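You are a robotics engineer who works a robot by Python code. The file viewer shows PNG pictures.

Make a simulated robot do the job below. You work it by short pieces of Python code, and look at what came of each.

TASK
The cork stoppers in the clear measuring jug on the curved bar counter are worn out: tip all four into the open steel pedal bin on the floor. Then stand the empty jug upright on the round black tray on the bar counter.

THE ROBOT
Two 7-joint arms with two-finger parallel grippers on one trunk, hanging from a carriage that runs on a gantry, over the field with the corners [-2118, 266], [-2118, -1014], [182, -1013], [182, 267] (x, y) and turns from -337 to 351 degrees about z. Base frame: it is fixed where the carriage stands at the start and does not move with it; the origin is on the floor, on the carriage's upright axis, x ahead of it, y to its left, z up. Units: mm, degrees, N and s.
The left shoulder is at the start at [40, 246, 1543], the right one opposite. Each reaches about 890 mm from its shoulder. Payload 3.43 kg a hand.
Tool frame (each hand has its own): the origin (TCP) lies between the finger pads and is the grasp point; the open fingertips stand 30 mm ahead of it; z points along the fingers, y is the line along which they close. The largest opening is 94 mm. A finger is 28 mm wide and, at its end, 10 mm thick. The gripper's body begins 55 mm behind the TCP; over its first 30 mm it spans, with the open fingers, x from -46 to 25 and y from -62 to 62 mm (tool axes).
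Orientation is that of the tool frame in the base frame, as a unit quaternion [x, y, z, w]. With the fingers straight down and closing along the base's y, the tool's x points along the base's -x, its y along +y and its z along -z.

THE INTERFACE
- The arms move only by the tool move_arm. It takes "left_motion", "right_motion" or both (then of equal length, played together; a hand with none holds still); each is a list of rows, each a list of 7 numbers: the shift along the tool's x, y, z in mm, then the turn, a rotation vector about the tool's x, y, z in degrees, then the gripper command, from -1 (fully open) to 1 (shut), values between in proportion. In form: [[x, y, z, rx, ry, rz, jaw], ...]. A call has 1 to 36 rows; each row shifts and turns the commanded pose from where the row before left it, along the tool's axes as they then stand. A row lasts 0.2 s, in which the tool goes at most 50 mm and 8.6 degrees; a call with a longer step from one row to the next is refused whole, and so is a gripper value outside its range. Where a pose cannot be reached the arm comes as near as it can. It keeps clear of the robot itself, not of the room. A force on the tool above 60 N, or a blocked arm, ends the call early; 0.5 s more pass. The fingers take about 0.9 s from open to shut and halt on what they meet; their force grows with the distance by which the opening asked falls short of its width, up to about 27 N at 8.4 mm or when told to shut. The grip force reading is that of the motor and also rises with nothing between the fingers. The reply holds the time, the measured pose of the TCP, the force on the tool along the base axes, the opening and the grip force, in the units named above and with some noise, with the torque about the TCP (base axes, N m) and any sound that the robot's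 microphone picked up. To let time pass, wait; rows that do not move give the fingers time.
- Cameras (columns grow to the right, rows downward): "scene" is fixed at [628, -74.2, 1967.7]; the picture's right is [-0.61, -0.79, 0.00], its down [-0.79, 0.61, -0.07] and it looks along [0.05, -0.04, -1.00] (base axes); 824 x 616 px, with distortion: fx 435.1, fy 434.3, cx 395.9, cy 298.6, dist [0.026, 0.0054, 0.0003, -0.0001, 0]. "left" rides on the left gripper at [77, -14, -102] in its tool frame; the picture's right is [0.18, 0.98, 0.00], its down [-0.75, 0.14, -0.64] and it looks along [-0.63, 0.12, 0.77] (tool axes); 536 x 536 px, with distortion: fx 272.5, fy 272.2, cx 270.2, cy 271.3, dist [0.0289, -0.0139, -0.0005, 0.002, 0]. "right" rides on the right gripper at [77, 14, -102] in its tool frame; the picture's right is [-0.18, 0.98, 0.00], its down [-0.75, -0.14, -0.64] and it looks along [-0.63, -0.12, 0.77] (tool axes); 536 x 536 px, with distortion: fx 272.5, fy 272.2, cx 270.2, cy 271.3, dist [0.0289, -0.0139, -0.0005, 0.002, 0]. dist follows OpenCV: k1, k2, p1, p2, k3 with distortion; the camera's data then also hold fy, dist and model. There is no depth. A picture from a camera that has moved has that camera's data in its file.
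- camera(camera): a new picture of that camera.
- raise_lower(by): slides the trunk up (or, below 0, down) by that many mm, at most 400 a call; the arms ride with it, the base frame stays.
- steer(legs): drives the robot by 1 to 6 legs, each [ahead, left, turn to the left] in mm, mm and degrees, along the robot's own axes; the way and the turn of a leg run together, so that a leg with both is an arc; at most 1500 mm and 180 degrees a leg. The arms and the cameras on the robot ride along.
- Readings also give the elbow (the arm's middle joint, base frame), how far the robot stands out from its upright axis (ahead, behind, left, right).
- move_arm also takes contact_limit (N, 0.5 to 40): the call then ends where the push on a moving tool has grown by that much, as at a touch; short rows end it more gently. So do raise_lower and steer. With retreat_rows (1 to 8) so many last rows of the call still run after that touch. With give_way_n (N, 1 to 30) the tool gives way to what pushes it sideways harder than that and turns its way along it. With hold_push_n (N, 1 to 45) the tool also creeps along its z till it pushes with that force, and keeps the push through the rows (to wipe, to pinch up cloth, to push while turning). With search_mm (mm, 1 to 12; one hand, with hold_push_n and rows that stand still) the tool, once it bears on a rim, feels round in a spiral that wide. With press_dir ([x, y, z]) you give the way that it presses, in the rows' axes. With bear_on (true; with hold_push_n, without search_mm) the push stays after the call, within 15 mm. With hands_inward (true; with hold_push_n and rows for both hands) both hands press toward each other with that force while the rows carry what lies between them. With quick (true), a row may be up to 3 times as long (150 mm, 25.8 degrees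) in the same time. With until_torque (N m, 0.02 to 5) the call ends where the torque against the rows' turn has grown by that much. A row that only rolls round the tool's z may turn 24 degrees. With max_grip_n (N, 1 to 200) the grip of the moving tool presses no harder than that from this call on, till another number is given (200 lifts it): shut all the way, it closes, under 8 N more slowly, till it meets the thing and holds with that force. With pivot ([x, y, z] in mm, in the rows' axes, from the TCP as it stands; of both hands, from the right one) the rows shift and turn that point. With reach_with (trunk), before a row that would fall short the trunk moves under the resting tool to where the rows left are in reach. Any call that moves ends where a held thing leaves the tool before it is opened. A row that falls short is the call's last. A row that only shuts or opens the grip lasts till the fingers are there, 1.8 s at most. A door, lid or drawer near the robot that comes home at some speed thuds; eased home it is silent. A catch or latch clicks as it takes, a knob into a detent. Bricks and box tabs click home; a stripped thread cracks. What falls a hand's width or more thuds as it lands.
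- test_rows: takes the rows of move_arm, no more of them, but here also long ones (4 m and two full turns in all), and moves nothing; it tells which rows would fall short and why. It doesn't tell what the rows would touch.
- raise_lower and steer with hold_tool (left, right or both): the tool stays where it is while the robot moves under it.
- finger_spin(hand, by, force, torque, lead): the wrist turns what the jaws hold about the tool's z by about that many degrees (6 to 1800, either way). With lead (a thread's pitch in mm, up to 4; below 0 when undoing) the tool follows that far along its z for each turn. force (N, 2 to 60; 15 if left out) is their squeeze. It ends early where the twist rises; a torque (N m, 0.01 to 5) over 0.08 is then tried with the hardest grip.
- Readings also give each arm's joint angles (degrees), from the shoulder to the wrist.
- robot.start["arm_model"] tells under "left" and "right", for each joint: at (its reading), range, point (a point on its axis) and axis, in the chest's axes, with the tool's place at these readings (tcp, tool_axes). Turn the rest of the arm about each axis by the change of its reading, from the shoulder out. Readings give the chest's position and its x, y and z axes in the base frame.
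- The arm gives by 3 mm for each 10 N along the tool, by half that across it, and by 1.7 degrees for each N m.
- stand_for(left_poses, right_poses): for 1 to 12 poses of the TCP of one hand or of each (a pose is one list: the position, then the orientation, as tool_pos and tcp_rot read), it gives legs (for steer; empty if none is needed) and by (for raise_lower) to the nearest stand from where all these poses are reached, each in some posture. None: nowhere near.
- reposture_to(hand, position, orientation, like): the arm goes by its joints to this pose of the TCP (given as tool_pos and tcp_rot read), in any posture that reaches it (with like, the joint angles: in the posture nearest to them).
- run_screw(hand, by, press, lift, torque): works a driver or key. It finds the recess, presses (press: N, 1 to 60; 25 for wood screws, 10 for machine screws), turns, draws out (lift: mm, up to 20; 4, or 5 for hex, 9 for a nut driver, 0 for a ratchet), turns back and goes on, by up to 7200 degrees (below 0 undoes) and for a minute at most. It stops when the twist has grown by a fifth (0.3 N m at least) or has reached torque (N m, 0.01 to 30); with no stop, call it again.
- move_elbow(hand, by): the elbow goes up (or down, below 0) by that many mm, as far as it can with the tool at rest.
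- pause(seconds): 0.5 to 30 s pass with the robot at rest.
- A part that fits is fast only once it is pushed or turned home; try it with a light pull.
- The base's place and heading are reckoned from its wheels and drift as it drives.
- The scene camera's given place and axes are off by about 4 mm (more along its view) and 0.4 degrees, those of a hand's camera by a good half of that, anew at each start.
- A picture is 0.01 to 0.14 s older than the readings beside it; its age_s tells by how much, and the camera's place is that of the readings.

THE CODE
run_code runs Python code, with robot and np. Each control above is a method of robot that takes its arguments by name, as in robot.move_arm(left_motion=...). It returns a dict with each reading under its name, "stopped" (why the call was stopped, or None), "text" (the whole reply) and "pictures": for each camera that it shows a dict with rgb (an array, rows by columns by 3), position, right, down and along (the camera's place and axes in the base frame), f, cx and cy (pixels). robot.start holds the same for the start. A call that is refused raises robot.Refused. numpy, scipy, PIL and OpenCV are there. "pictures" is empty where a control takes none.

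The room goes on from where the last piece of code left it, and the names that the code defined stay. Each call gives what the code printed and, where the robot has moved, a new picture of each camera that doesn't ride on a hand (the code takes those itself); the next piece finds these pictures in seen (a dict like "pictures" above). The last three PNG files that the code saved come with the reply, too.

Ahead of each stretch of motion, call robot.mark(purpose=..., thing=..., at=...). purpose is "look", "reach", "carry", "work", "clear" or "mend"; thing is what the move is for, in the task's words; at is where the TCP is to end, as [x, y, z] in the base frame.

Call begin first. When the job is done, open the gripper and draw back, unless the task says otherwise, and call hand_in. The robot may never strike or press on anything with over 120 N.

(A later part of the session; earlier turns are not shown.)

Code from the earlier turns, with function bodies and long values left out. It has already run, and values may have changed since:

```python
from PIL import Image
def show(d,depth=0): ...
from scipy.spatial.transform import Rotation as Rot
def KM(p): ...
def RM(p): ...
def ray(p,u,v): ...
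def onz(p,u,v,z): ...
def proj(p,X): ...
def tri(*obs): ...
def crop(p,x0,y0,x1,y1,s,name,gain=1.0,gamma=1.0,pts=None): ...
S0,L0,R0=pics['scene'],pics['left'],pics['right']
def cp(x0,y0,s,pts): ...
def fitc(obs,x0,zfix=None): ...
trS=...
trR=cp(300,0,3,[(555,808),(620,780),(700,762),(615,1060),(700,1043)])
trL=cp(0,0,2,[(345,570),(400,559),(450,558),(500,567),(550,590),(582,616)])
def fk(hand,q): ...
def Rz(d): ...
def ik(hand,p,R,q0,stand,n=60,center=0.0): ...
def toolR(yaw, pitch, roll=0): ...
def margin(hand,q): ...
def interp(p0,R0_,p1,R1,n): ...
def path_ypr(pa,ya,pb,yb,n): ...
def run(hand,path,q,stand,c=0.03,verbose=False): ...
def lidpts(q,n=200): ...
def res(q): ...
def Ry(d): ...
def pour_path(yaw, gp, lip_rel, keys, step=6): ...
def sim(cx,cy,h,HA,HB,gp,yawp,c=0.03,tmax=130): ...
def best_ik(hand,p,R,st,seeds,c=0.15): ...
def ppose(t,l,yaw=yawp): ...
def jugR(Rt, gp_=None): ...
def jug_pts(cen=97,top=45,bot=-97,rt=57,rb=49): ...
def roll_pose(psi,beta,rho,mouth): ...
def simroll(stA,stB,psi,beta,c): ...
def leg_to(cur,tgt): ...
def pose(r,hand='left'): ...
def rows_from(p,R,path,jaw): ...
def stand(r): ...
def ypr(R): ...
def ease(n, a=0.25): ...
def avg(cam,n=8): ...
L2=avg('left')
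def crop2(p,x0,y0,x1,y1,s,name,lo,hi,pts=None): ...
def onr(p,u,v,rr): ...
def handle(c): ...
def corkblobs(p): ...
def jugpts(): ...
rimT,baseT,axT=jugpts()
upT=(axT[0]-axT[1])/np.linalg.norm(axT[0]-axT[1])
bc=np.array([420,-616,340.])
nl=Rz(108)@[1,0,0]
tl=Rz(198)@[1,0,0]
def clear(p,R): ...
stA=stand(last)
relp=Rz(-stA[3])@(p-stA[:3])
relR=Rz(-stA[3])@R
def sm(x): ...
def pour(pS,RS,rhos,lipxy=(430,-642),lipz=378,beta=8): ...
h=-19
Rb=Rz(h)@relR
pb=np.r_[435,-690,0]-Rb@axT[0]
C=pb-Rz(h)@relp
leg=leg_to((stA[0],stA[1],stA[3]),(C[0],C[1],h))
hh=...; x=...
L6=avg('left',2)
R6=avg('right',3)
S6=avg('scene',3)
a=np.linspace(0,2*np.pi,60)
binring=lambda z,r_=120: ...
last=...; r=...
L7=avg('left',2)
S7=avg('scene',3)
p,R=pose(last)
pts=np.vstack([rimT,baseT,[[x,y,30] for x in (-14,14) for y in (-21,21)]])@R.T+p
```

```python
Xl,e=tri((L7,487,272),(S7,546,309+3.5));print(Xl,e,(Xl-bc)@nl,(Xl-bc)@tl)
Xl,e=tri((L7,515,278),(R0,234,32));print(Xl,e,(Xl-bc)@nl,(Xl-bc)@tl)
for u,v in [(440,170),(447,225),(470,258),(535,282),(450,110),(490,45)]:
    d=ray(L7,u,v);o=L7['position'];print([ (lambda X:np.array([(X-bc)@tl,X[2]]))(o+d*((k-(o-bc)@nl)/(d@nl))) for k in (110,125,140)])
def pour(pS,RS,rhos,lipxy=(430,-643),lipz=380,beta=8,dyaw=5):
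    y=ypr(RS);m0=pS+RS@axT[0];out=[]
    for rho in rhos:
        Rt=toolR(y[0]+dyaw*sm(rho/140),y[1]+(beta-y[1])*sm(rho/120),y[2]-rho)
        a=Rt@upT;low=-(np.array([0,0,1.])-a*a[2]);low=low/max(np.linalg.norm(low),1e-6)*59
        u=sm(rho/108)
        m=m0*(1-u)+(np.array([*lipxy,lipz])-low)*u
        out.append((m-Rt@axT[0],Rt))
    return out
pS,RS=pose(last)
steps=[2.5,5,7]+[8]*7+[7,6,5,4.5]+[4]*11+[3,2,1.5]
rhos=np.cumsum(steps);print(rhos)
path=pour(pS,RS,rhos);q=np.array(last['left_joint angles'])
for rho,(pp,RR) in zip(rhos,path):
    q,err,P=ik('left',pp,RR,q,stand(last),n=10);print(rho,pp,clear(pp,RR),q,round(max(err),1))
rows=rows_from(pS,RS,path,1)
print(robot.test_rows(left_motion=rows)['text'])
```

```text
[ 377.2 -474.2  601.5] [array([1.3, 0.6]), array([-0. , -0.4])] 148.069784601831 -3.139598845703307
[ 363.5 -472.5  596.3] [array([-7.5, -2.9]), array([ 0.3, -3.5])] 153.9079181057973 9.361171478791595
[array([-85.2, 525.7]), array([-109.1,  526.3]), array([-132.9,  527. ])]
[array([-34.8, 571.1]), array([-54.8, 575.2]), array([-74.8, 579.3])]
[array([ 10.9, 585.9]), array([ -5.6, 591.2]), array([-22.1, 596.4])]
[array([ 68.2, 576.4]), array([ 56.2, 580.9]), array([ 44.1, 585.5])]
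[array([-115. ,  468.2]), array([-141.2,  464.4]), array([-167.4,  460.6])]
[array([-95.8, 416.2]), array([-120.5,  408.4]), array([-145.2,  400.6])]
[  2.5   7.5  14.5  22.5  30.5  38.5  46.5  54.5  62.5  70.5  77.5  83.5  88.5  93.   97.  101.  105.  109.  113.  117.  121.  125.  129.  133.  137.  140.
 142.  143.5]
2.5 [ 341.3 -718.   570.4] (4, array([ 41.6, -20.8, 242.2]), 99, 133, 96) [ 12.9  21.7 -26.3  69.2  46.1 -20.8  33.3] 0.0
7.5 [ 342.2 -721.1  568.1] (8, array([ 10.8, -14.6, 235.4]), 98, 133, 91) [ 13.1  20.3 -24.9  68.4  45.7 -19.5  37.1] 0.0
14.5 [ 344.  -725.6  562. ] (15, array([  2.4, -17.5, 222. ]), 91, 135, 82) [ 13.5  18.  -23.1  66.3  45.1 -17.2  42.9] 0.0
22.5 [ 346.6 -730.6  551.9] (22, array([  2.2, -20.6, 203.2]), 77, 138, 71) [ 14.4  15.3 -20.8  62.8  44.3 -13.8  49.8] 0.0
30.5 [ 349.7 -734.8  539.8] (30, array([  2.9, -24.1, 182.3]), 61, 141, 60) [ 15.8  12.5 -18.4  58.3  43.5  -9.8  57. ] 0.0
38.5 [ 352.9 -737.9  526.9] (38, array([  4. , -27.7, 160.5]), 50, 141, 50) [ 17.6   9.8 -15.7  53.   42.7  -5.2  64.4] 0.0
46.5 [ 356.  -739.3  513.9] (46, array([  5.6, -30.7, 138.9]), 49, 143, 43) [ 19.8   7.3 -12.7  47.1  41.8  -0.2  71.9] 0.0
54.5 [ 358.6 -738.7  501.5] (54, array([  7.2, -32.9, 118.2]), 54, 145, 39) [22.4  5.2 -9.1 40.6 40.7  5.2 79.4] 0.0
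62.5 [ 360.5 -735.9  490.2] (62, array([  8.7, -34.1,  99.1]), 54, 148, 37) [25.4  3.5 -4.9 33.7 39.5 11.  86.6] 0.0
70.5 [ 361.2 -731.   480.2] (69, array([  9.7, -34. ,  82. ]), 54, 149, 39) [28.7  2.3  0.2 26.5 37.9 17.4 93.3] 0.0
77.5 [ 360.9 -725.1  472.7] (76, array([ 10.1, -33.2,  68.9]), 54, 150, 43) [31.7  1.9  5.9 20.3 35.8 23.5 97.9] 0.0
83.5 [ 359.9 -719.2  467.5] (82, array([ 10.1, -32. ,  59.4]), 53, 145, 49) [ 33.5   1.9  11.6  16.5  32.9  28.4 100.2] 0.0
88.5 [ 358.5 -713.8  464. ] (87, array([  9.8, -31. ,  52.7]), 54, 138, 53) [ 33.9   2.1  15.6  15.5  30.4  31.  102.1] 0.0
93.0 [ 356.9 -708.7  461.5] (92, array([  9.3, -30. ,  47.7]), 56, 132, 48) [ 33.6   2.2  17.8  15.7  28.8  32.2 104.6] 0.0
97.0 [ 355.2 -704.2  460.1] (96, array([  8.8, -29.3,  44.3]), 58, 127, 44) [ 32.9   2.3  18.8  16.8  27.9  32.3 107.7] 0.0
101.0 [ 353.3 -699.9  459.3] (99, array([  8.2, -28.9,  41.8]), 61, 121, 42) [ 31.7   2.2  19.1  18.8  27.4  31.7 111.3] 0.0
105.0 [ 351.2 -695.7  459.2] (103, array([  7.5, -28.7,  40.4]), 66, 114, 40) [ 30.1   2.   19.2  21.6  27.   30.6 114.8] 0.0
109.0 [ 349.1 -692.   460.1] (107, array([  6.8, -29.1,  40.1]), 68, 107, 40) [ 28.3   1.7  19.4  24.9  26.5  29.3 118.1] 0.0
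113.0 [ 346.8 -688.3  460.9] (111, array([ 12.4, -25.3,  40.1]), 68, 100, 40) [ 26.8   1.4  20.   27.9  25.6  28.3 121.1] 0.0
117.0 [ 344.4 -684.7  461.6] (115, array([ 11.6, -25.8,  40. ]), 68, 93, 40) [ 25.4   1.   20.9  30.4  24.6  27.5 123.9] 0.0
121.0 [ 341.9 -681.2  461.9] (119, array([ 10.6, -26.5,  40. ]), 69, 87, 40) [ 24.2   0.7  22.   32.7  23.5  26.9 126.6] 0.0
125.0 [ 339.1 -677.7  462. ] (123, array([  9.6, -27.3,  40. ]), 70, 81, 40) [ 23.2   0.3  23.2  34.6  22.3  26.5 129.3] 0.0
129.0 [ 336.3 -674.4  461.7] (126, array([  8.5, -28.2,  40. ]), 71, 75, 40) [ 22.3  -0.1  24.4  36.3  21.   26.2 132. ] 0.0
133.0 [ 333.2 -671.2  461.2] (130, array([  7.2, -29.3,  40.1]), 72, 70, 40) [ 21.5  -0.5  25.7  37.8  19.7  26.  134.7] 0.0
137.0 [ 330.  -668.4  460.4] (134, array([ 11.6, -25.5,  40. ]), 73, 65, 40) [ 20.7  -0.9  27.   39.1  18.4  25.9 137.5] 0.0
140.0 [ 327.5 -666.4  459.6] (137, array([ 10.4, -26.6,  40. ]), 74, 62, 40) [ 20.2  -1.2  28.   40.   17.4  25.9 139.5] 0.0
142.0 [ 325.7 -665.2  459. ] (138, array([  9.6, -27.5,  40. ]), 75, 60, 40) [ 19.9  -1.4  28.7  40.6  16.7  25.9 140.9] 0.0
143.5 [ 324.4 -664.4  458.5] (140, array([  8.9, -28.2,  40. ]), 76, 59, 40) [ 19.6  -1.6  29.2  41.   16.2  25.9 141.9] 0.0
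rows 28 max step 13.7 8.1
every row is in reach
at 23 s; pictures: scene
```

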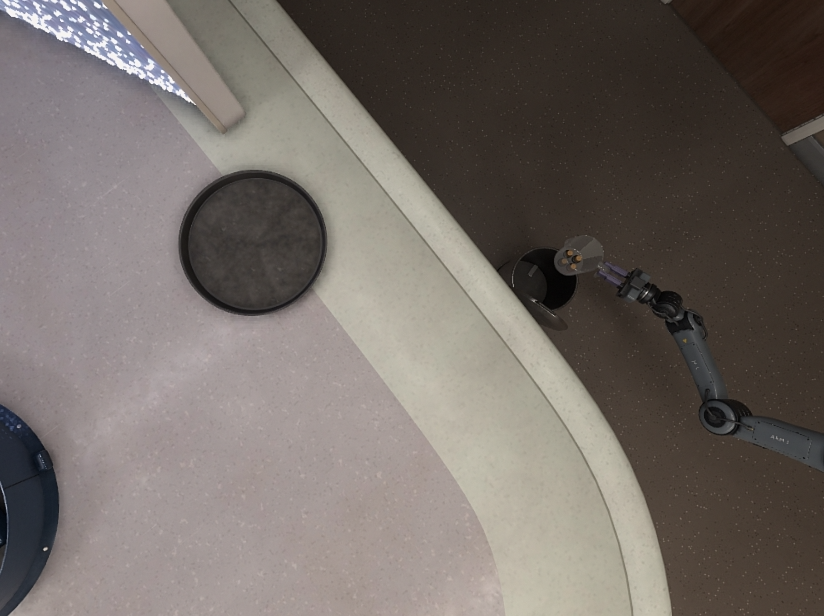

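```python
pk=dict(lipxy=(425,-643),lipz=380,beta=12,dyaw=4)
path=pour(pS,RS,rhos,**pk);q=np.array(last['left_joint angles']);j4=[]
for rho,(pp,RR) in zip(rhos,path):
    q,err,P=ik('left',pp,RR,q,stand(last),n=10);j4.append((q[3],*clear(pp,RR)[2:]))
print(np.min(j4,0),clear(*path[-1]),q)
rows=rows_from(pS,RS,path,1)+[[0,0,0,0,0,0,1]]*2
t=robot.test_rows(left_motion=rows)['text'];print(t)
if 'every row' in t:
    robot.mark(purpose='work',thing='tip the cork stoppers from the measuring jug into the pedal bin',at=[float(x) for x in path[-1][0]])
    r=robot.move_arm(left_motion=rows);print(r['text']);last=r
    L8=avg('left',2);S8=avg('scene',3)
    crop(S8,490,210,680,350,6,'a.png',gain=1.8,gamma=.8)
    crop(L8,0,0,536,330,2,'l.png',gain=1.5,gamma=.8)
```

```text
[33.4 48.  60.  37. ] (138, array([  5.3, -26.6,  40. ]), 79, 60, 40) [ 15.6  -2.4  26.3  50.4  16.8  15.9 142.6]
rows 28 max step 13.0 8.1
every row is in reach
clock: 29.2
left_tool_pos: [318.8, -664.5, 465.9]
left_tcp_rot: [0.771, -0.101, 0.552, -0.302]
left_force: [0.1, 0.8, -0.7]
left_mean force: [-0.39, -0.05, -1.68]
left_torque: [-0.04, 0.18, 0.01]
left_grip_width: 21.9
left_gripper_force: 26.3
left_joint angles: [15.6, -3.2, 28.0, 51.2, 15.8, 16.0, 141.0]
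left_elbow: [-159.7, -762.4, 693.3]
right_tool_pos: [-72.2, -1484.9, 745.1]
right_tcp_rot: [0.164, 0.987, -0.001, -0.001]
right_force: [0.1, 0.3, 0.4]
right_mean force: [-0.25, 0.31, -0.07]
right_torque: [0.01, -0.01, 0.0]
right_grip_width: 94.1
right_gripper_force: 0.1
right_joint angles: [-46.1, 132.0, 22.3, 102.3, -53.3, 20.7, 134.1]
right_elbow: [-325.9, -1474.8, 1153.2]
left joints allow a turn about the tool's z of: [360.0, -130.0]
trunk travel left (down, up): [-165.0, 616.0]
robot x, y, heading: [-386.9, -939.8, -18.7]
stands out: [618.0, 94.0, 525.0, 573.0]
chest position: [-387.1, -938.3, 1013.4]
chest axes: [[0.9465, -0.3227, -0.0001], [0.3227, 0.9465, -0.0001], [0.0001, 0.0001, 1.0]]
heard: thud, thud, thud, thud
at 29 s; pictures: scene, a.png, l.png
```

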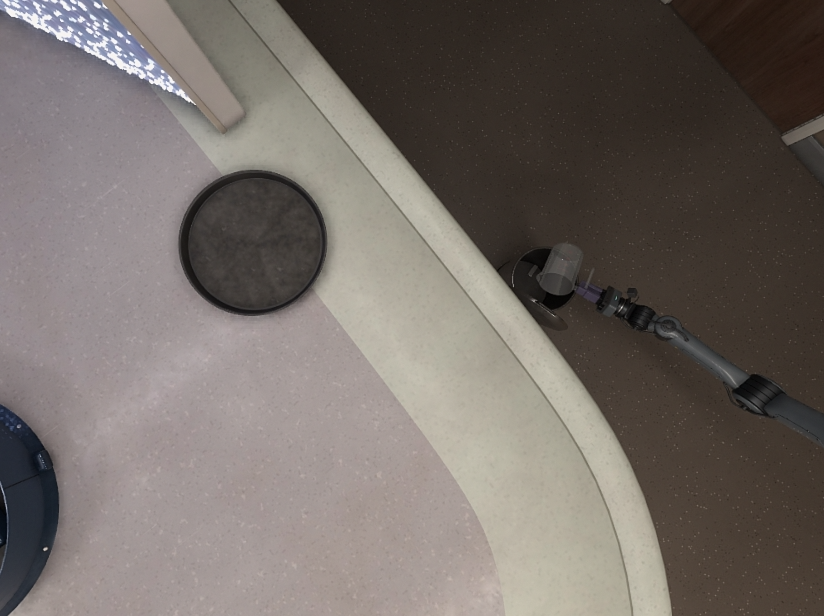

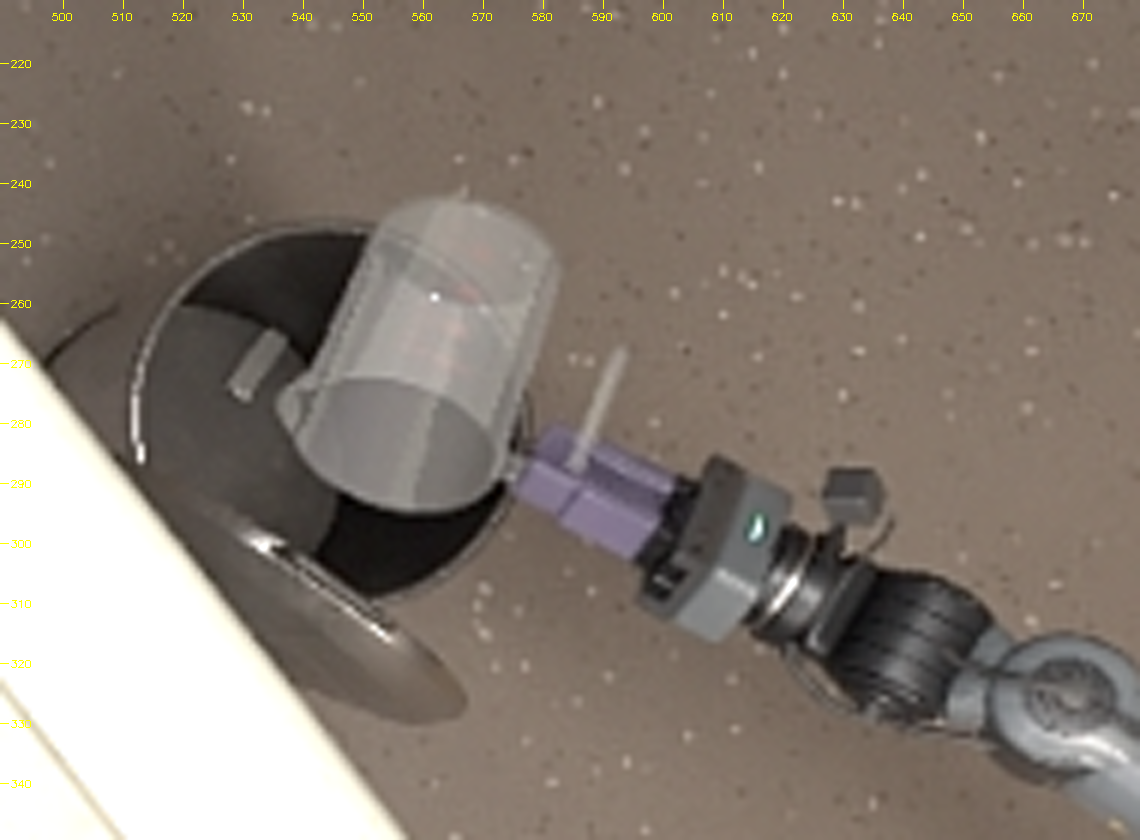

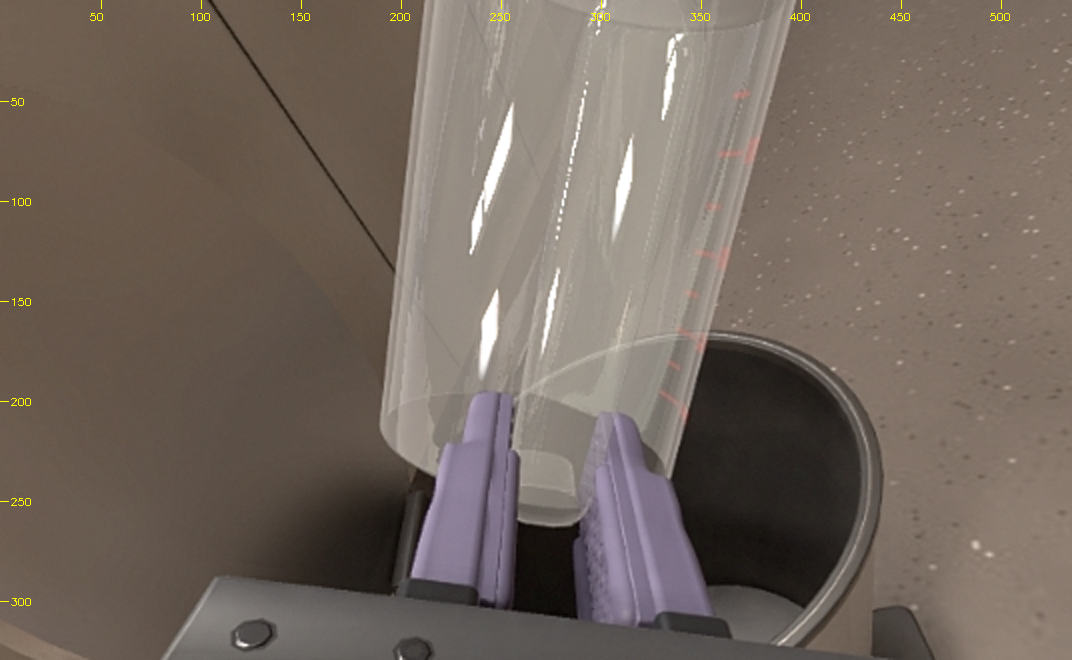

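```python
p,R=pose(last);yS=ypr(RS)
pU=pS+np.array([4,0,15.]);RU=toolR(yS[0],9.8,180)
rb=143.5*(1-ease(22,.2))
path=pour(pU,RU,rb,**pk);q=np.array(last['left_joint angles']);j4=[]
for (pp,RR) in path:
    q,err,P=ik('left',pp,RR,q,stand(last),n=10);j4.append((q[3],*clear(pp,RR)[2:]))
print(np.min(j4,0),q)
rows=rows_from(p,R,path,1)
t=robot.test_rows(left_motion=rows)['text'];print(t)
if 'every row' in t:
    robot.mark(purpose='carry',thing='empty measuring jug, to the round black tray',at=[float(pU[0]),float(pU[1]),1105.])
    r=robot.move_arm(left_motion=rows);last=r
    print({k:r[k] for k in ('left_tool_pos','left_force','left_grip_width','stopped','left_joint angles')})
    if r['stopped'] is None:
        r=robot.raise_lower(by=400);last=r
        if r['stopped'] is None: r=robot.raise_lower(by=120);last=r
        print(r['text'])
    L9=avg('left',2);S9=avg('scene',4)
    crop(S9,485,230,605,340,8,'a.png',gain=2,gamma=.8)
    crop(L9,0,0,536,330,2,'l.png',gain=1.2,gamma=.9)
```

```text
[33.6 55.  61.  40. ] [ 13.3  22.4 -26.8  70.3  47.3 -20.4  29.9]
rows 22 max step 14.2 7.9
every row is in reach
{'left_tool_pos': [345.4, -717.4, 586.4], 'left_force': [0.4, -0.6, -1.4], 'left_grip_width': 21.9, 'stopped': None, 'left_joint angles': [13.2, 22.6, -26.7, 70.9, 47.2, -20.7, 29.5]}
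clock: 41.7
left_tool_pos: [345.3, -716.3, 1104.5]
left_tcp_rot: [-0.111, 0.757, 0.095, 0.637]
left_force: [-0.4, 0.6, -1.6]
left_torque: [-0.04, 0.15, -0.03]
left_grip_width: 21.9
left_gripper_force: 27.2
left_joint angles: [13.5, 23.1, -27.9, 70.4, 47.6, -21.2, 30.6]
left_elbow: [-134.7, -637.1, 1230.5]
right_tool_pos: [-71.6, -1485.4, 1263.0]
right_tcp_rot: [0.164, 0.987, -0.001, -0.001]
right_force: [-0.3, 0.6, -0.4]
right_torque: [-0.01, -0.03, 0.01]
right_grip_width: 94.1
right_gripper_force: 0.0
right_joint angles: [-46.1, 131.8, 22.4, 102.3, -53.5, 20.6, 134.0]
right_elbow: [-327.3, -1475.5, 1674.9]
trunk travel left (down, up): [-685.0, 96.0]
robot x, y, heading: [-386.9, -939.8, -18.7]
stands out: [659.0, 94.0, 482.0, 574.0]
chest position: [-385.9, -937.6, 1533.2]
chest axes: [[0.9465, -0.3227, -0.0002], [0.3227, 0.9465, -0.0001], [0.0002, 0.0, 1.0]]
at 42 s; pictures: scene, a.png, l.png
```

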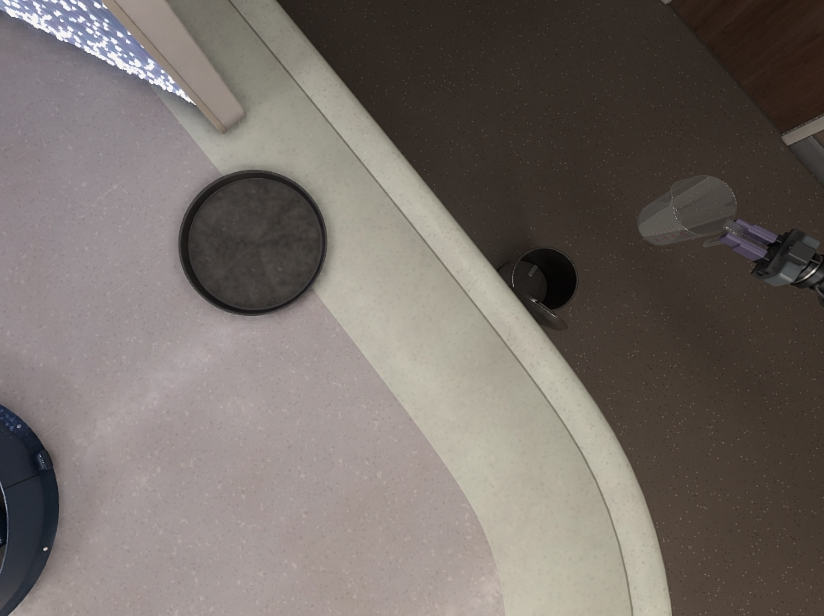

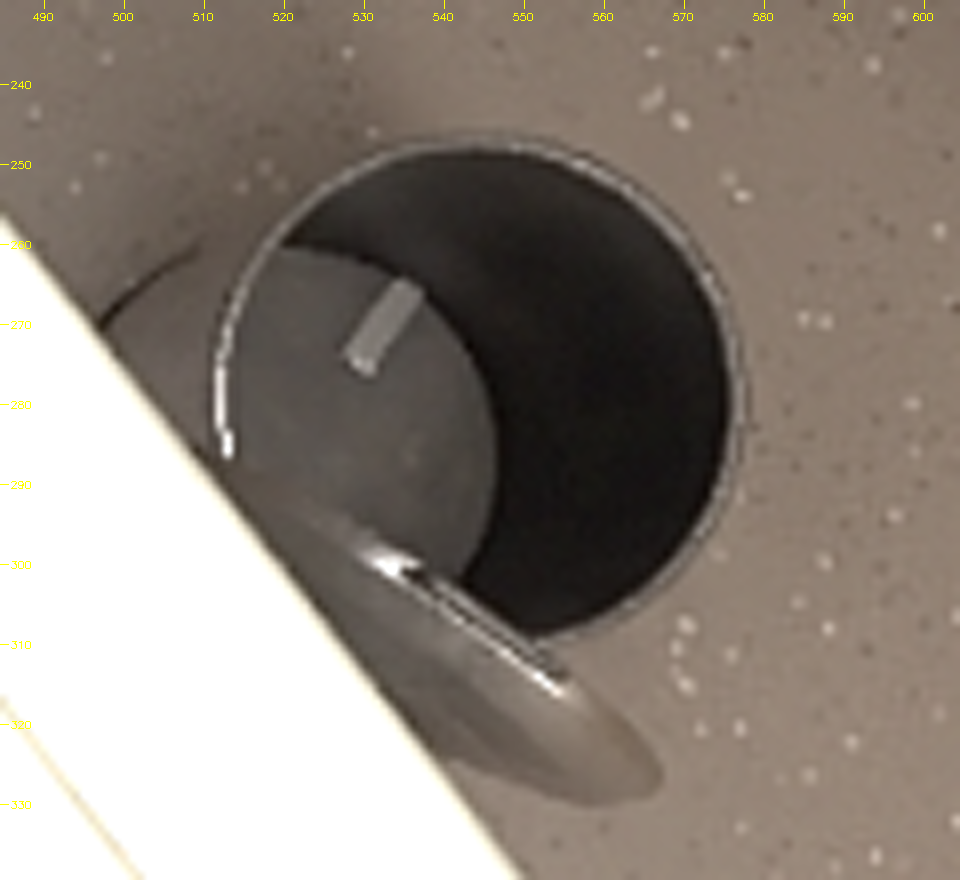

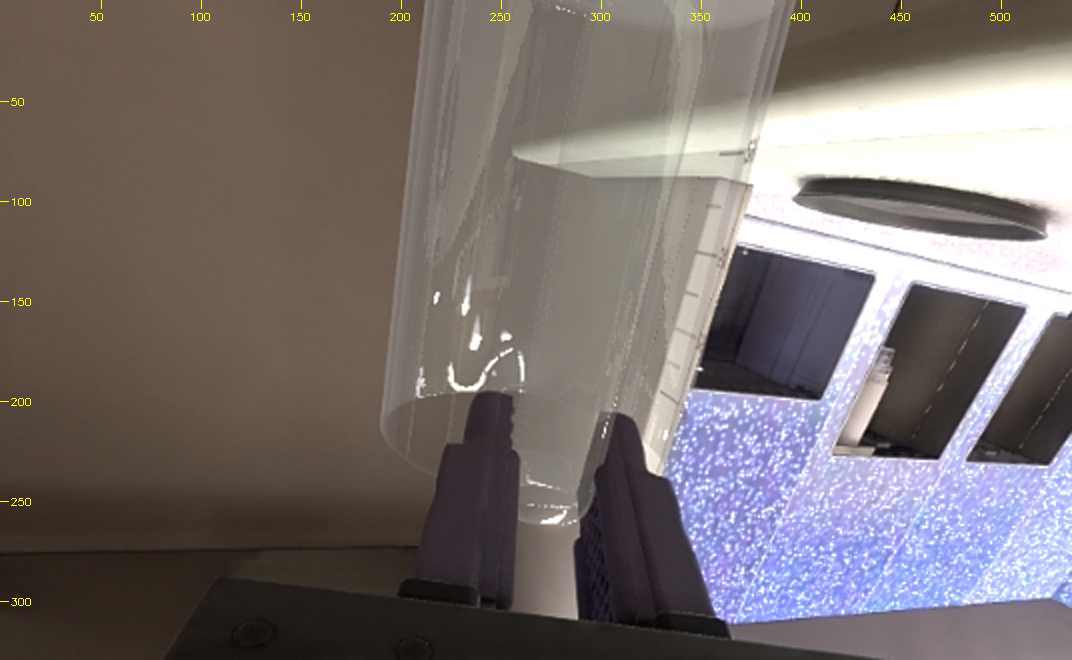

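```python
trL9=cp(0,0,2,[(794,199),(830,216),(900,230),(980,240),(1030,240),(1047,234)])
trL2=cp(0,0,2,[(2,180),(100,207),(200,229),(260,236),(294,232)])
trSc=[(u,v+2) for u,v in trS]
print(fitc([(S0,trSc),(L9,trL9),(L2,trL2)],[1000,75,175,940]))
print(fitc([(L0,trL),(R0,trR),(L9,trL9),(L2,trL2)],[1000,75,175,940]))
print(fitc([(S0,trSc)],[1000,75,175],zfix=945))
p,R=pose(last);print('jug up',R@upT*100,'base',p+R@axT[1])
crop(L9,380,70,536,140,7,'a.png',gain=1.5,gamma=.8,pts=proj(L9,np.vstack([np.c_[990+175*np.cos(a),75+175*np.sin(a),np.full(60,945)],np.c_[990+165*np.cos(a),75+165*np.sin(a),np.full(60,919)]])))
crop(L2,0,30,160,130,7,'b.png',gain=1.5,gamma=.8,pts=proj(L2,np.vstack([np.c_[990+175*np.cos(a),75+175*np.sin(a),np.full(60,945)],np.c_[990+165*np.cos(a),75+165*np.sin(a),np.full(60,919)]])))
```

```text
(array([993.9,  72.3, 175.3, 942.2]), array([ 0. ,  0.1, -0. ,  0.4, -0.1, -0.2, -0.7, -0.5,  0.2,  0.4,  0.9,  0.5,  0.2, -0.9, -0.5, -0.5, -0.4, -2.6, -2.8, -2.7, -3.5,  2.3, -0.2,  4.3,  4. ,
       -0.7, -0.1]))
(array([982.6,  63.8, 179.6, 942.9]), array([-4.5, -1.5,  1.3,  2.7,  1.2, -1. ,  3.4,  3.4,  1.3, -1.8,  1.2, -1.7, -2.5, -2.7, -3.3, -5.4, -0.5,  0.1,  5.1,  4.6, -1. , -2.3]))
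(array([992.4,  71.7, 174.7]), array([ 0.3,  0.3,  0.2,  0.6,  0. , -0.1, -0.7, -0.6,  0.1,  0.3,  0.8,  0.4,  0.1, -0.8, -0.4, -0.3]))
jug up [  0.9  -0.4 100. ] base [ 436.5 -688.7  976.4]
at 42 s; pictures: a.png, b.png
```

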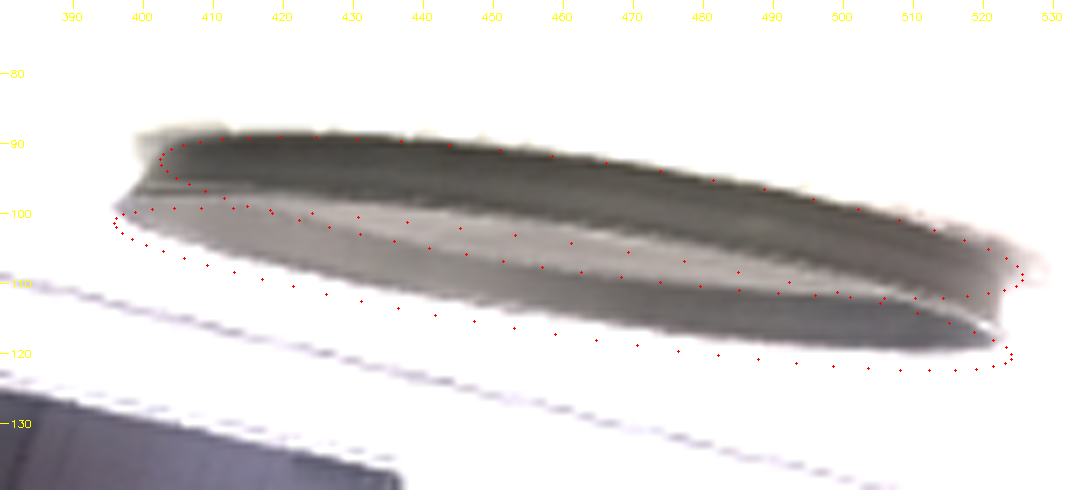

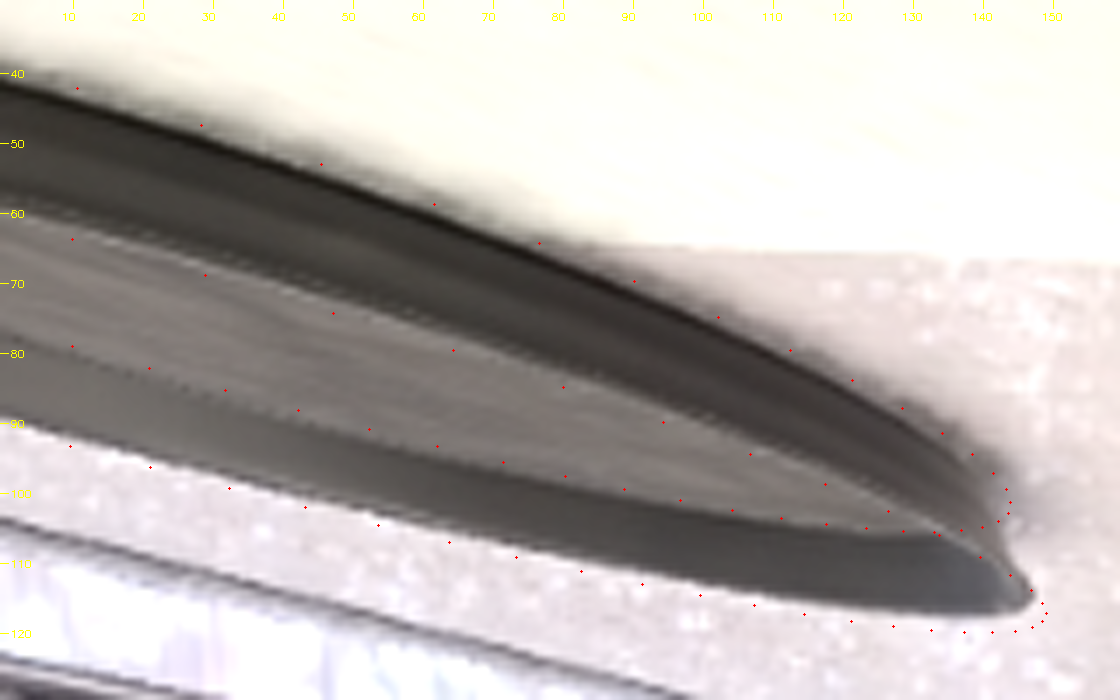

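```python
p,R=pose(last);st=stand(last);relp=Rz(-st[3])@(p-st[:3]);relR=Rz(-st[3])@R
h=-24;Rc=Rz(h)@relR;pc=np.r_[991,73,0]-Rc@axT[1];pc[2]=p[2];C=pc-Rz(h)@relp
leg=leg_to((st[0],st[1],st[3]),(C[0],C[1],h));print(C,leg)
robot.mark(purpose='carry',thing='empty measuring jug, to the round black tray',at=[float(pc[0]),float(pc[1]),1049.])
r=robot.steer(legs=[leg]);print(r['text']);last=r
L10=avg('left',2);R10=avg('right',6);S10=avg('scene',3)
uv=proj(R10,[420,-616,100])[0];print(uv)
u0=int(uv[0]);crop(R10,u0-70,0,u0+70,135,7,'b.png',gain=2,gamma=.8)
crop(S10,160,150,360,340,5,'a.png',gain=1.3,gamma=.8)
crop(L10,0,0,536,330,2,'l.png')
```

```text
[ 149.5 -100.8 1533.2] [192.99959814945072, 974.8692498369554, -5.173687699089744]
clock: 46.9
left_tool_pos: [901.9, 34.9, 1105.0]
left_tcp_rot: [-0.071, 0.762, 0.062, 0.641]
left_force: [-0.1, -0.6, -2.2]
left_torque: [-0.04, 0.11, -0.03]
left_grip_width: 21.9
left_gripper_force: 27.4
left_joint angles: [13.5, 23.2, -27.9, 70.5, 47.7, -21.3, 30.5]
left_elbow: [435.7, 163.5, 1230.9]
right_tool_pos: [407.7, -685.8, 1265.5]
right_tcp_rot: [0.215, 0.977, 0.0, 0.0]
right_force: [-0.8, -0.8, 0.4]
right_torque: [-0.01, 0.01, 0.0]
right_grip_width: 94.1
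right_gripper_force: 0.0
right_joint angles: [-46.1, 131.9, 22.4, 102.3, -53.5, 20.6, 134.0]
right_elbow: [153.2, -650.9, 1673.9]
trunk travel left (down, up): [-686.0, 95.0]
robot x, y, heading: [149.0, -108.9, -24.8]
stands out: [659.0, 94.0, 481.0, 574.0]
chest position: [151.6, -110.6, 1531.5]
chest axes: [[0.9078, -0.4193, -0.0002], [0.4193, 0.9078, -0.0003], [0.0003, 0.0002, 1.0]]
[288.3  57.4]
at 47 s; pictures: scene, b.png, a.png, l.png
```

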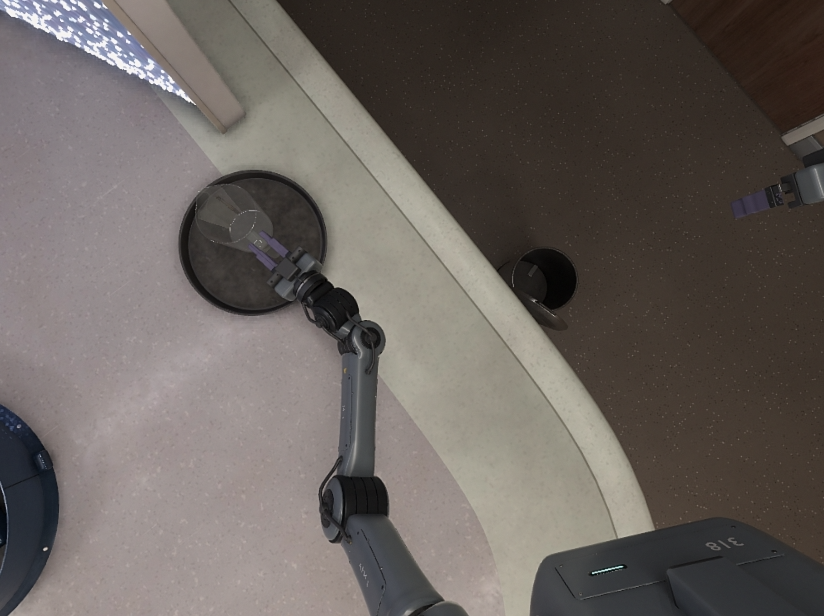

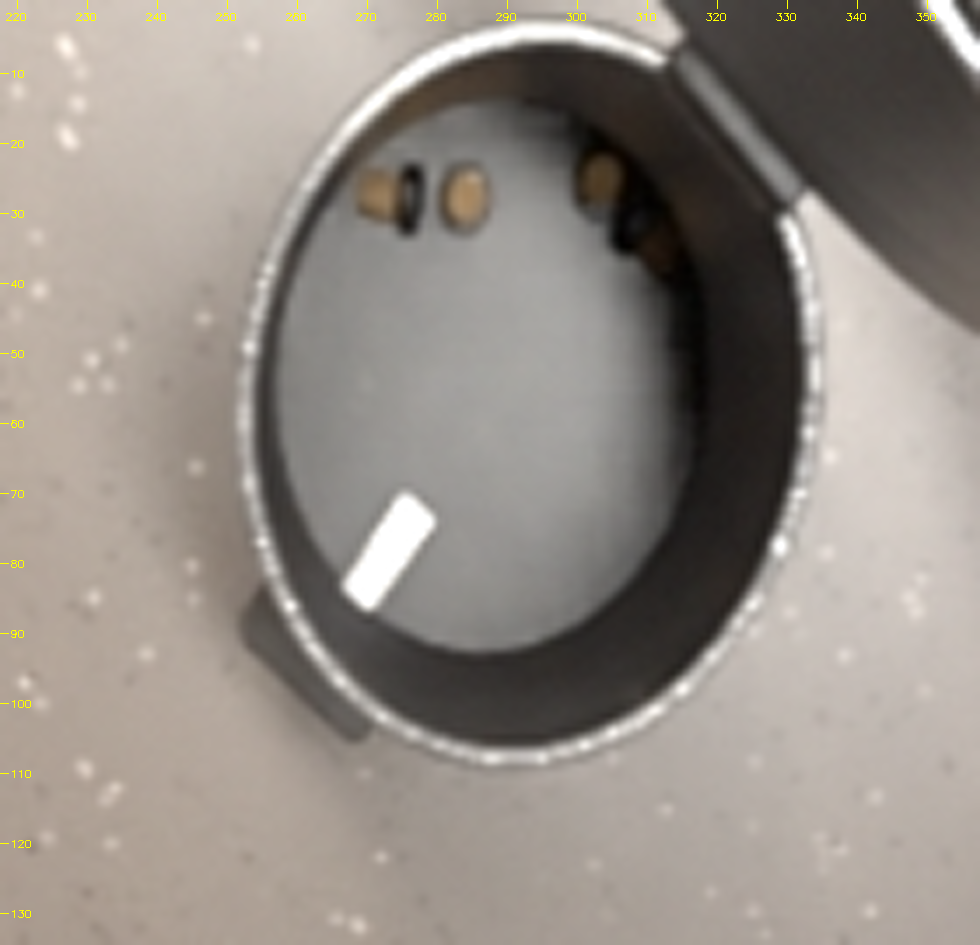

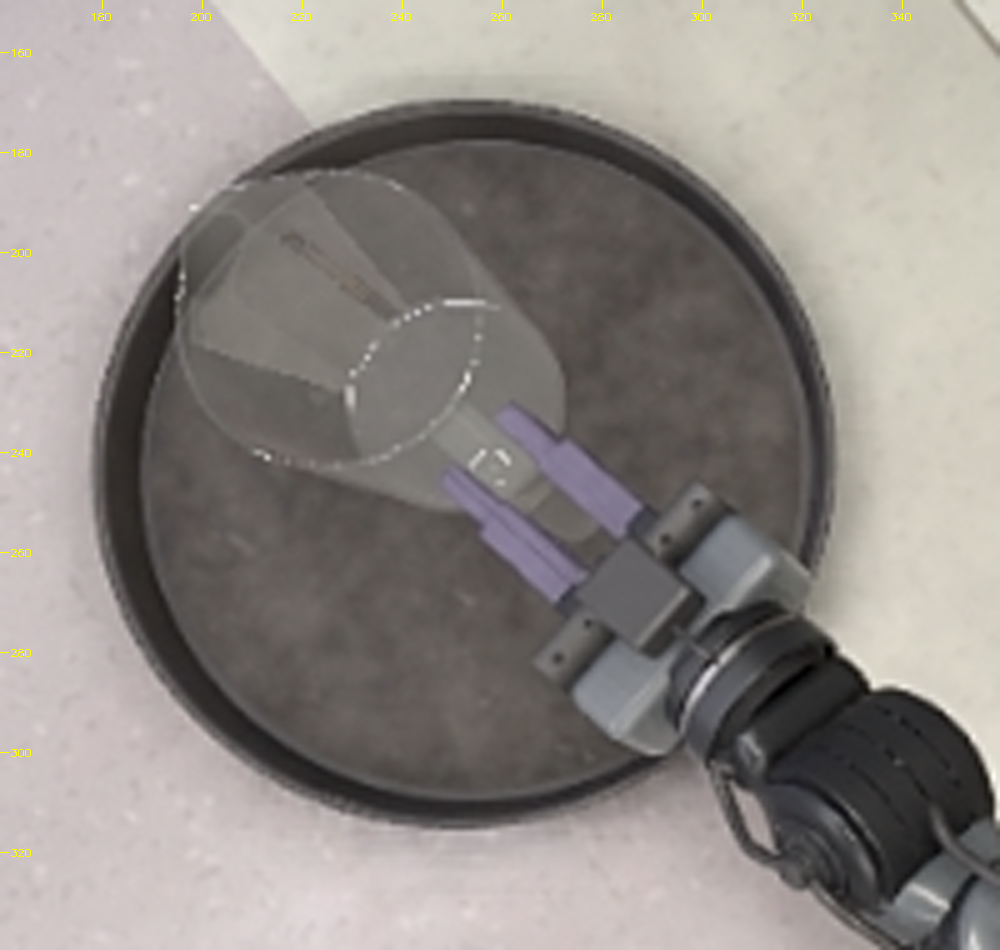

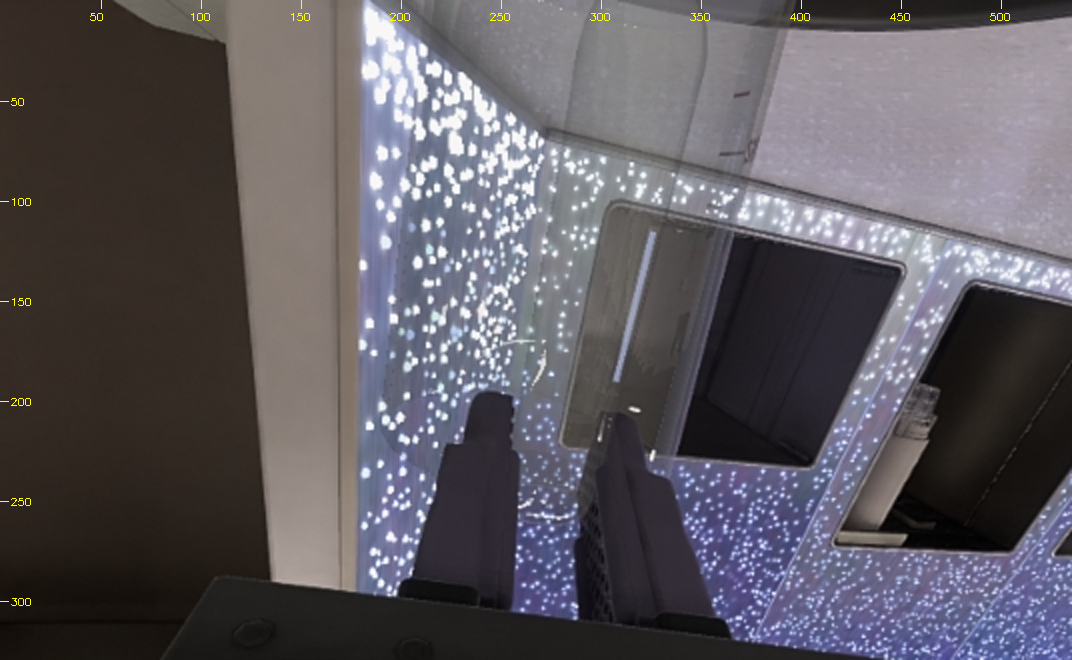

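```python
p,R=pose(last);print('up',R@upT*100,'base',p+R@axT[1],'scene base',onz(S10,251,231.5+2,977),(baseT@R.T+p)[:,2].min())
yy=ypr(R);Rp=toolR(yy[0],9.7,180)
dz=np.cumsum([10,12,12,8,5,3,2,2,2,2,2,2,2])
rv=Rot.from_matrix(Rp@R.T).as_rotvec()
path=[(p+np.array([-6,10,0])*min(1,d/42)-[0,0,d],Rot.from_rotvec(rv*min(1,d/42)).as_matrix()@R) for d in dz]
rows=rows_from(p,R,path,1)
t=robot.test_rows(left_motion=rows)['text'];print(t)
if 'every row' in t:
    robot.mark(purpose='carry',thing='empty measuring jug, onto the round black tray',at=[float(p[0]-6),float(p[1]+10),1049.])
    r=robot.move_arm(left_motion=rows,contact_limit=3);print(r['text']);last=r
    L11=avg('left',2);S11=avg('scene',3)
    crop(S11,160,150,360,340,5,'a.png',gain=1.3,gamma=.8)
    crop(L11,0,0,536,330,2,'l.png')
    p,R=pose(last);print('up',R@upT*100,'base',p+R@axT[1])
```

```text
up [  0.9  -0.5 100. ] base [995.4  53.  976.9] scene base [1002.1   56.5  977. ] 976.3589633251163
rows 13 max step 12.5 0.1
every row is in reach
clock: 50.6
left_tool_pos: [895.7, 44.2, 1048.5]
left_tcp_rot: [-0.07, 0.758, 0.059, 0.646]
left_force: [0.1, 0.3, -0.7]
left_torque: [-0.02, -0.05, 0.01]
left_grip_width: 21.9
left_gripper_force: 27.2
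left_joint angles: [14.4, 19.3, -27.6, 57.8, 47.2, -11.6, 36.3]
left_elbow: [430.8, 140.0, 1226.5]
right_tool_pos: [408.0, -685.4, 1265.3]
right_tcp_rot: [0.215, 0.977, 0.0, 0.0]
right_force: [0.2, 0.4, -0.1]
right_torque: [-0.01, 0.03, -0.06]
right_grip_width: 94.1
right_gripper_force: 0.1
right_joint angles: [-46.1, 131.9, 22.4, 102.3, -53.5, 20.6, 134.0]
right_elbow: [153.9, -655.0, 1674.3]
left joints allow a turn about the tool's z of: [330.0, -190.0]
trunk travel left (down, up): [-686.0, 95.0]
robot x, y, heading: [149.2, -108.7, -24.8]
stands out: [648.0, 94.0, 487.0, 574.0]
chest position: [151.9, -110.2, 1531.5]
chest axes: [[0.9078, -0.4193, -0.0001], [0.4193, 0.9078, -0.0001], [0.0001, 0.0, 1.0]]
stopped in row 11 (left hand): the force on the tool changed by as much as was asked; the commanded pose now lies on the row's line, as far along as the tool got
up [ -0.4  -0.3 100. ] base [991.   61.5 921.6]
at 51 s; pictures: scene, a.png, l.png
```

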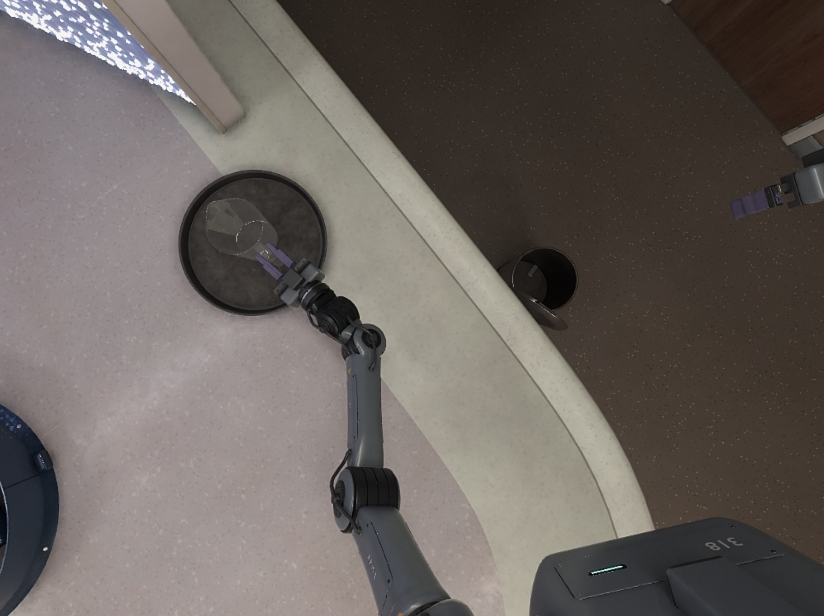

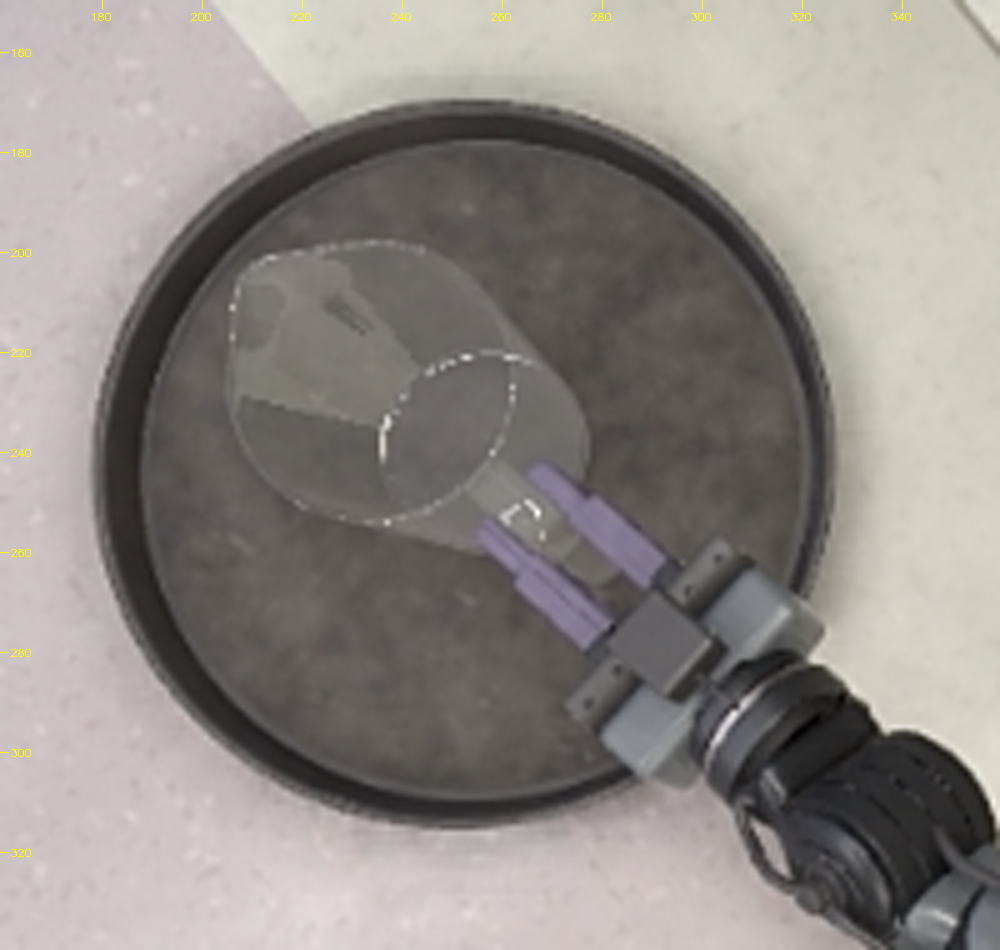

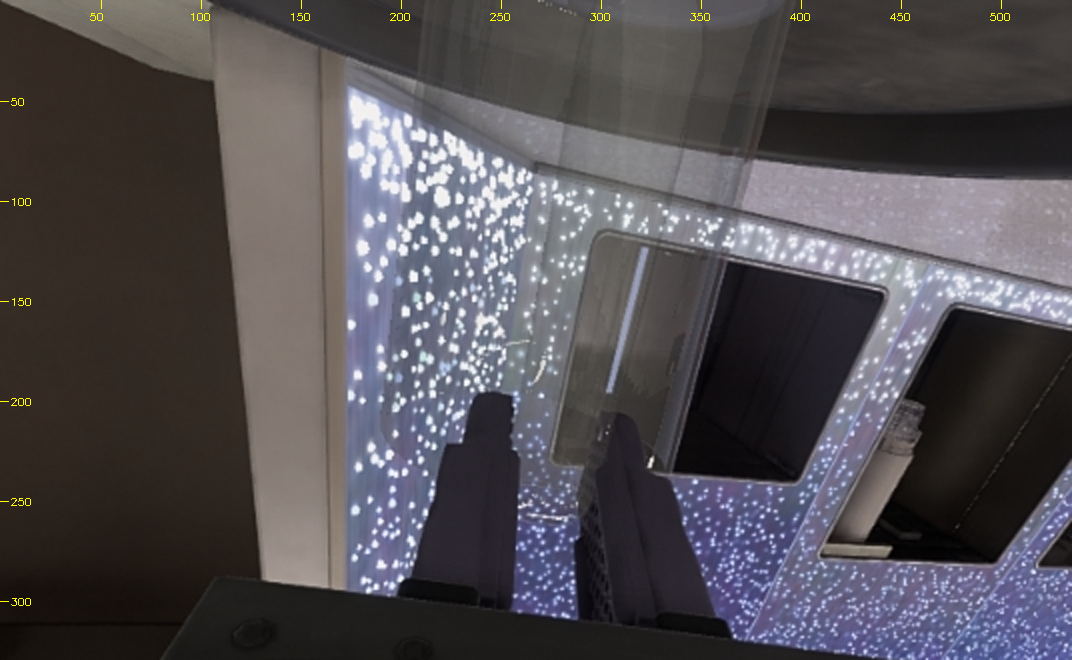

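```python
p,R=pose(last);sdir=R[:,2].copy();sdir[2]=0;sdir/=np.linalg.norm(sdir)
pe=p-sdir*125+[0,0,75];c1=p-R[:,2]*70
path=[((1-u)**2*p+2*u*(1-u)*c1+u*u*pe,R) for u in ease(8,.35)]
rows=[[0,0,0,0,0,0,-0.3]]+rows_from(p,R,path,[-0.5,-0.7,-0.9,-1,-1,-1,-1,-1])
t=robot.test_rows(left_motion=rows)['text'];print(t)
if 'every row' in t:
    robot.mark(purpose='clear',thing='measuring jug on the tray',at=[float(x) for x in pe])
    r=robot.move_arm(left_motion=rows);print(r['text']);last=r
    L12=avg('left',2);S12=avg('scene',3);R12=avg('right',6)
    crop(S12,160,150,360,340,5,'a.png',gain=1.3,gamma=.8)
    crop(L12,0,0,536,330,2,'l.png')
    crop(R12,245,0,345,70,10,'b.png',gain=3,gamma=.7)
```

```text
rows 8 max step 26.4 0.0
every row is in reach
clock: 53.5
left_tool_pos: [775.1, 22.2, 1125.8]
left_tcp_rot: [-0.072, 0.761, 0.06, 0.641]
left_force: [0.3, 1.1, -0.7]
left_torque: [0.06, -0.02, 0.02]
left_grip_width: 94.3
left_gripper_force: 0.1
left_joint angles: [-2.8, 23.8, -31.4, 95.9, 63.8, -23.3, 16.6]
left_elbow: [355.7, 203.6, 1214.3]
right_tool_pos: [408.2, -685.5, 1265.5]
right_tcp_rot: [0.215, 0.977, 0.0, 0.0]
right_force: [-0.7, 0.5, -0.5]
right_torque: [-0.01, 0.01, 0.01]
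right_grip_width: 94.1
right_gripper_force: 0.2
right_joint angles: [-46.1, 131.8, 22.4, 102.3, -53.5, 20.6, 134.0]
right_elbow: [154.7, -651.9, 1676.0]
left joints allow a turn about the tool's z of: [200.0, -180.0]
trunk travel left (down, up): [-686.0, 95.0]
robot x, y, heading: [149.2, -108.7, -24.8]
stands out: [569.0, 94.0, 448.0, 574.0]
chest position: [152.0, -110.2, 1531.4]
chest axes: [[0.9078, -0.4193, 0.0], [0.4193, 0.9078, 0.0], [0.0, 0.0, 1.0]]
at 54 s; pictures: scene, a.png, l.png, b.png
```

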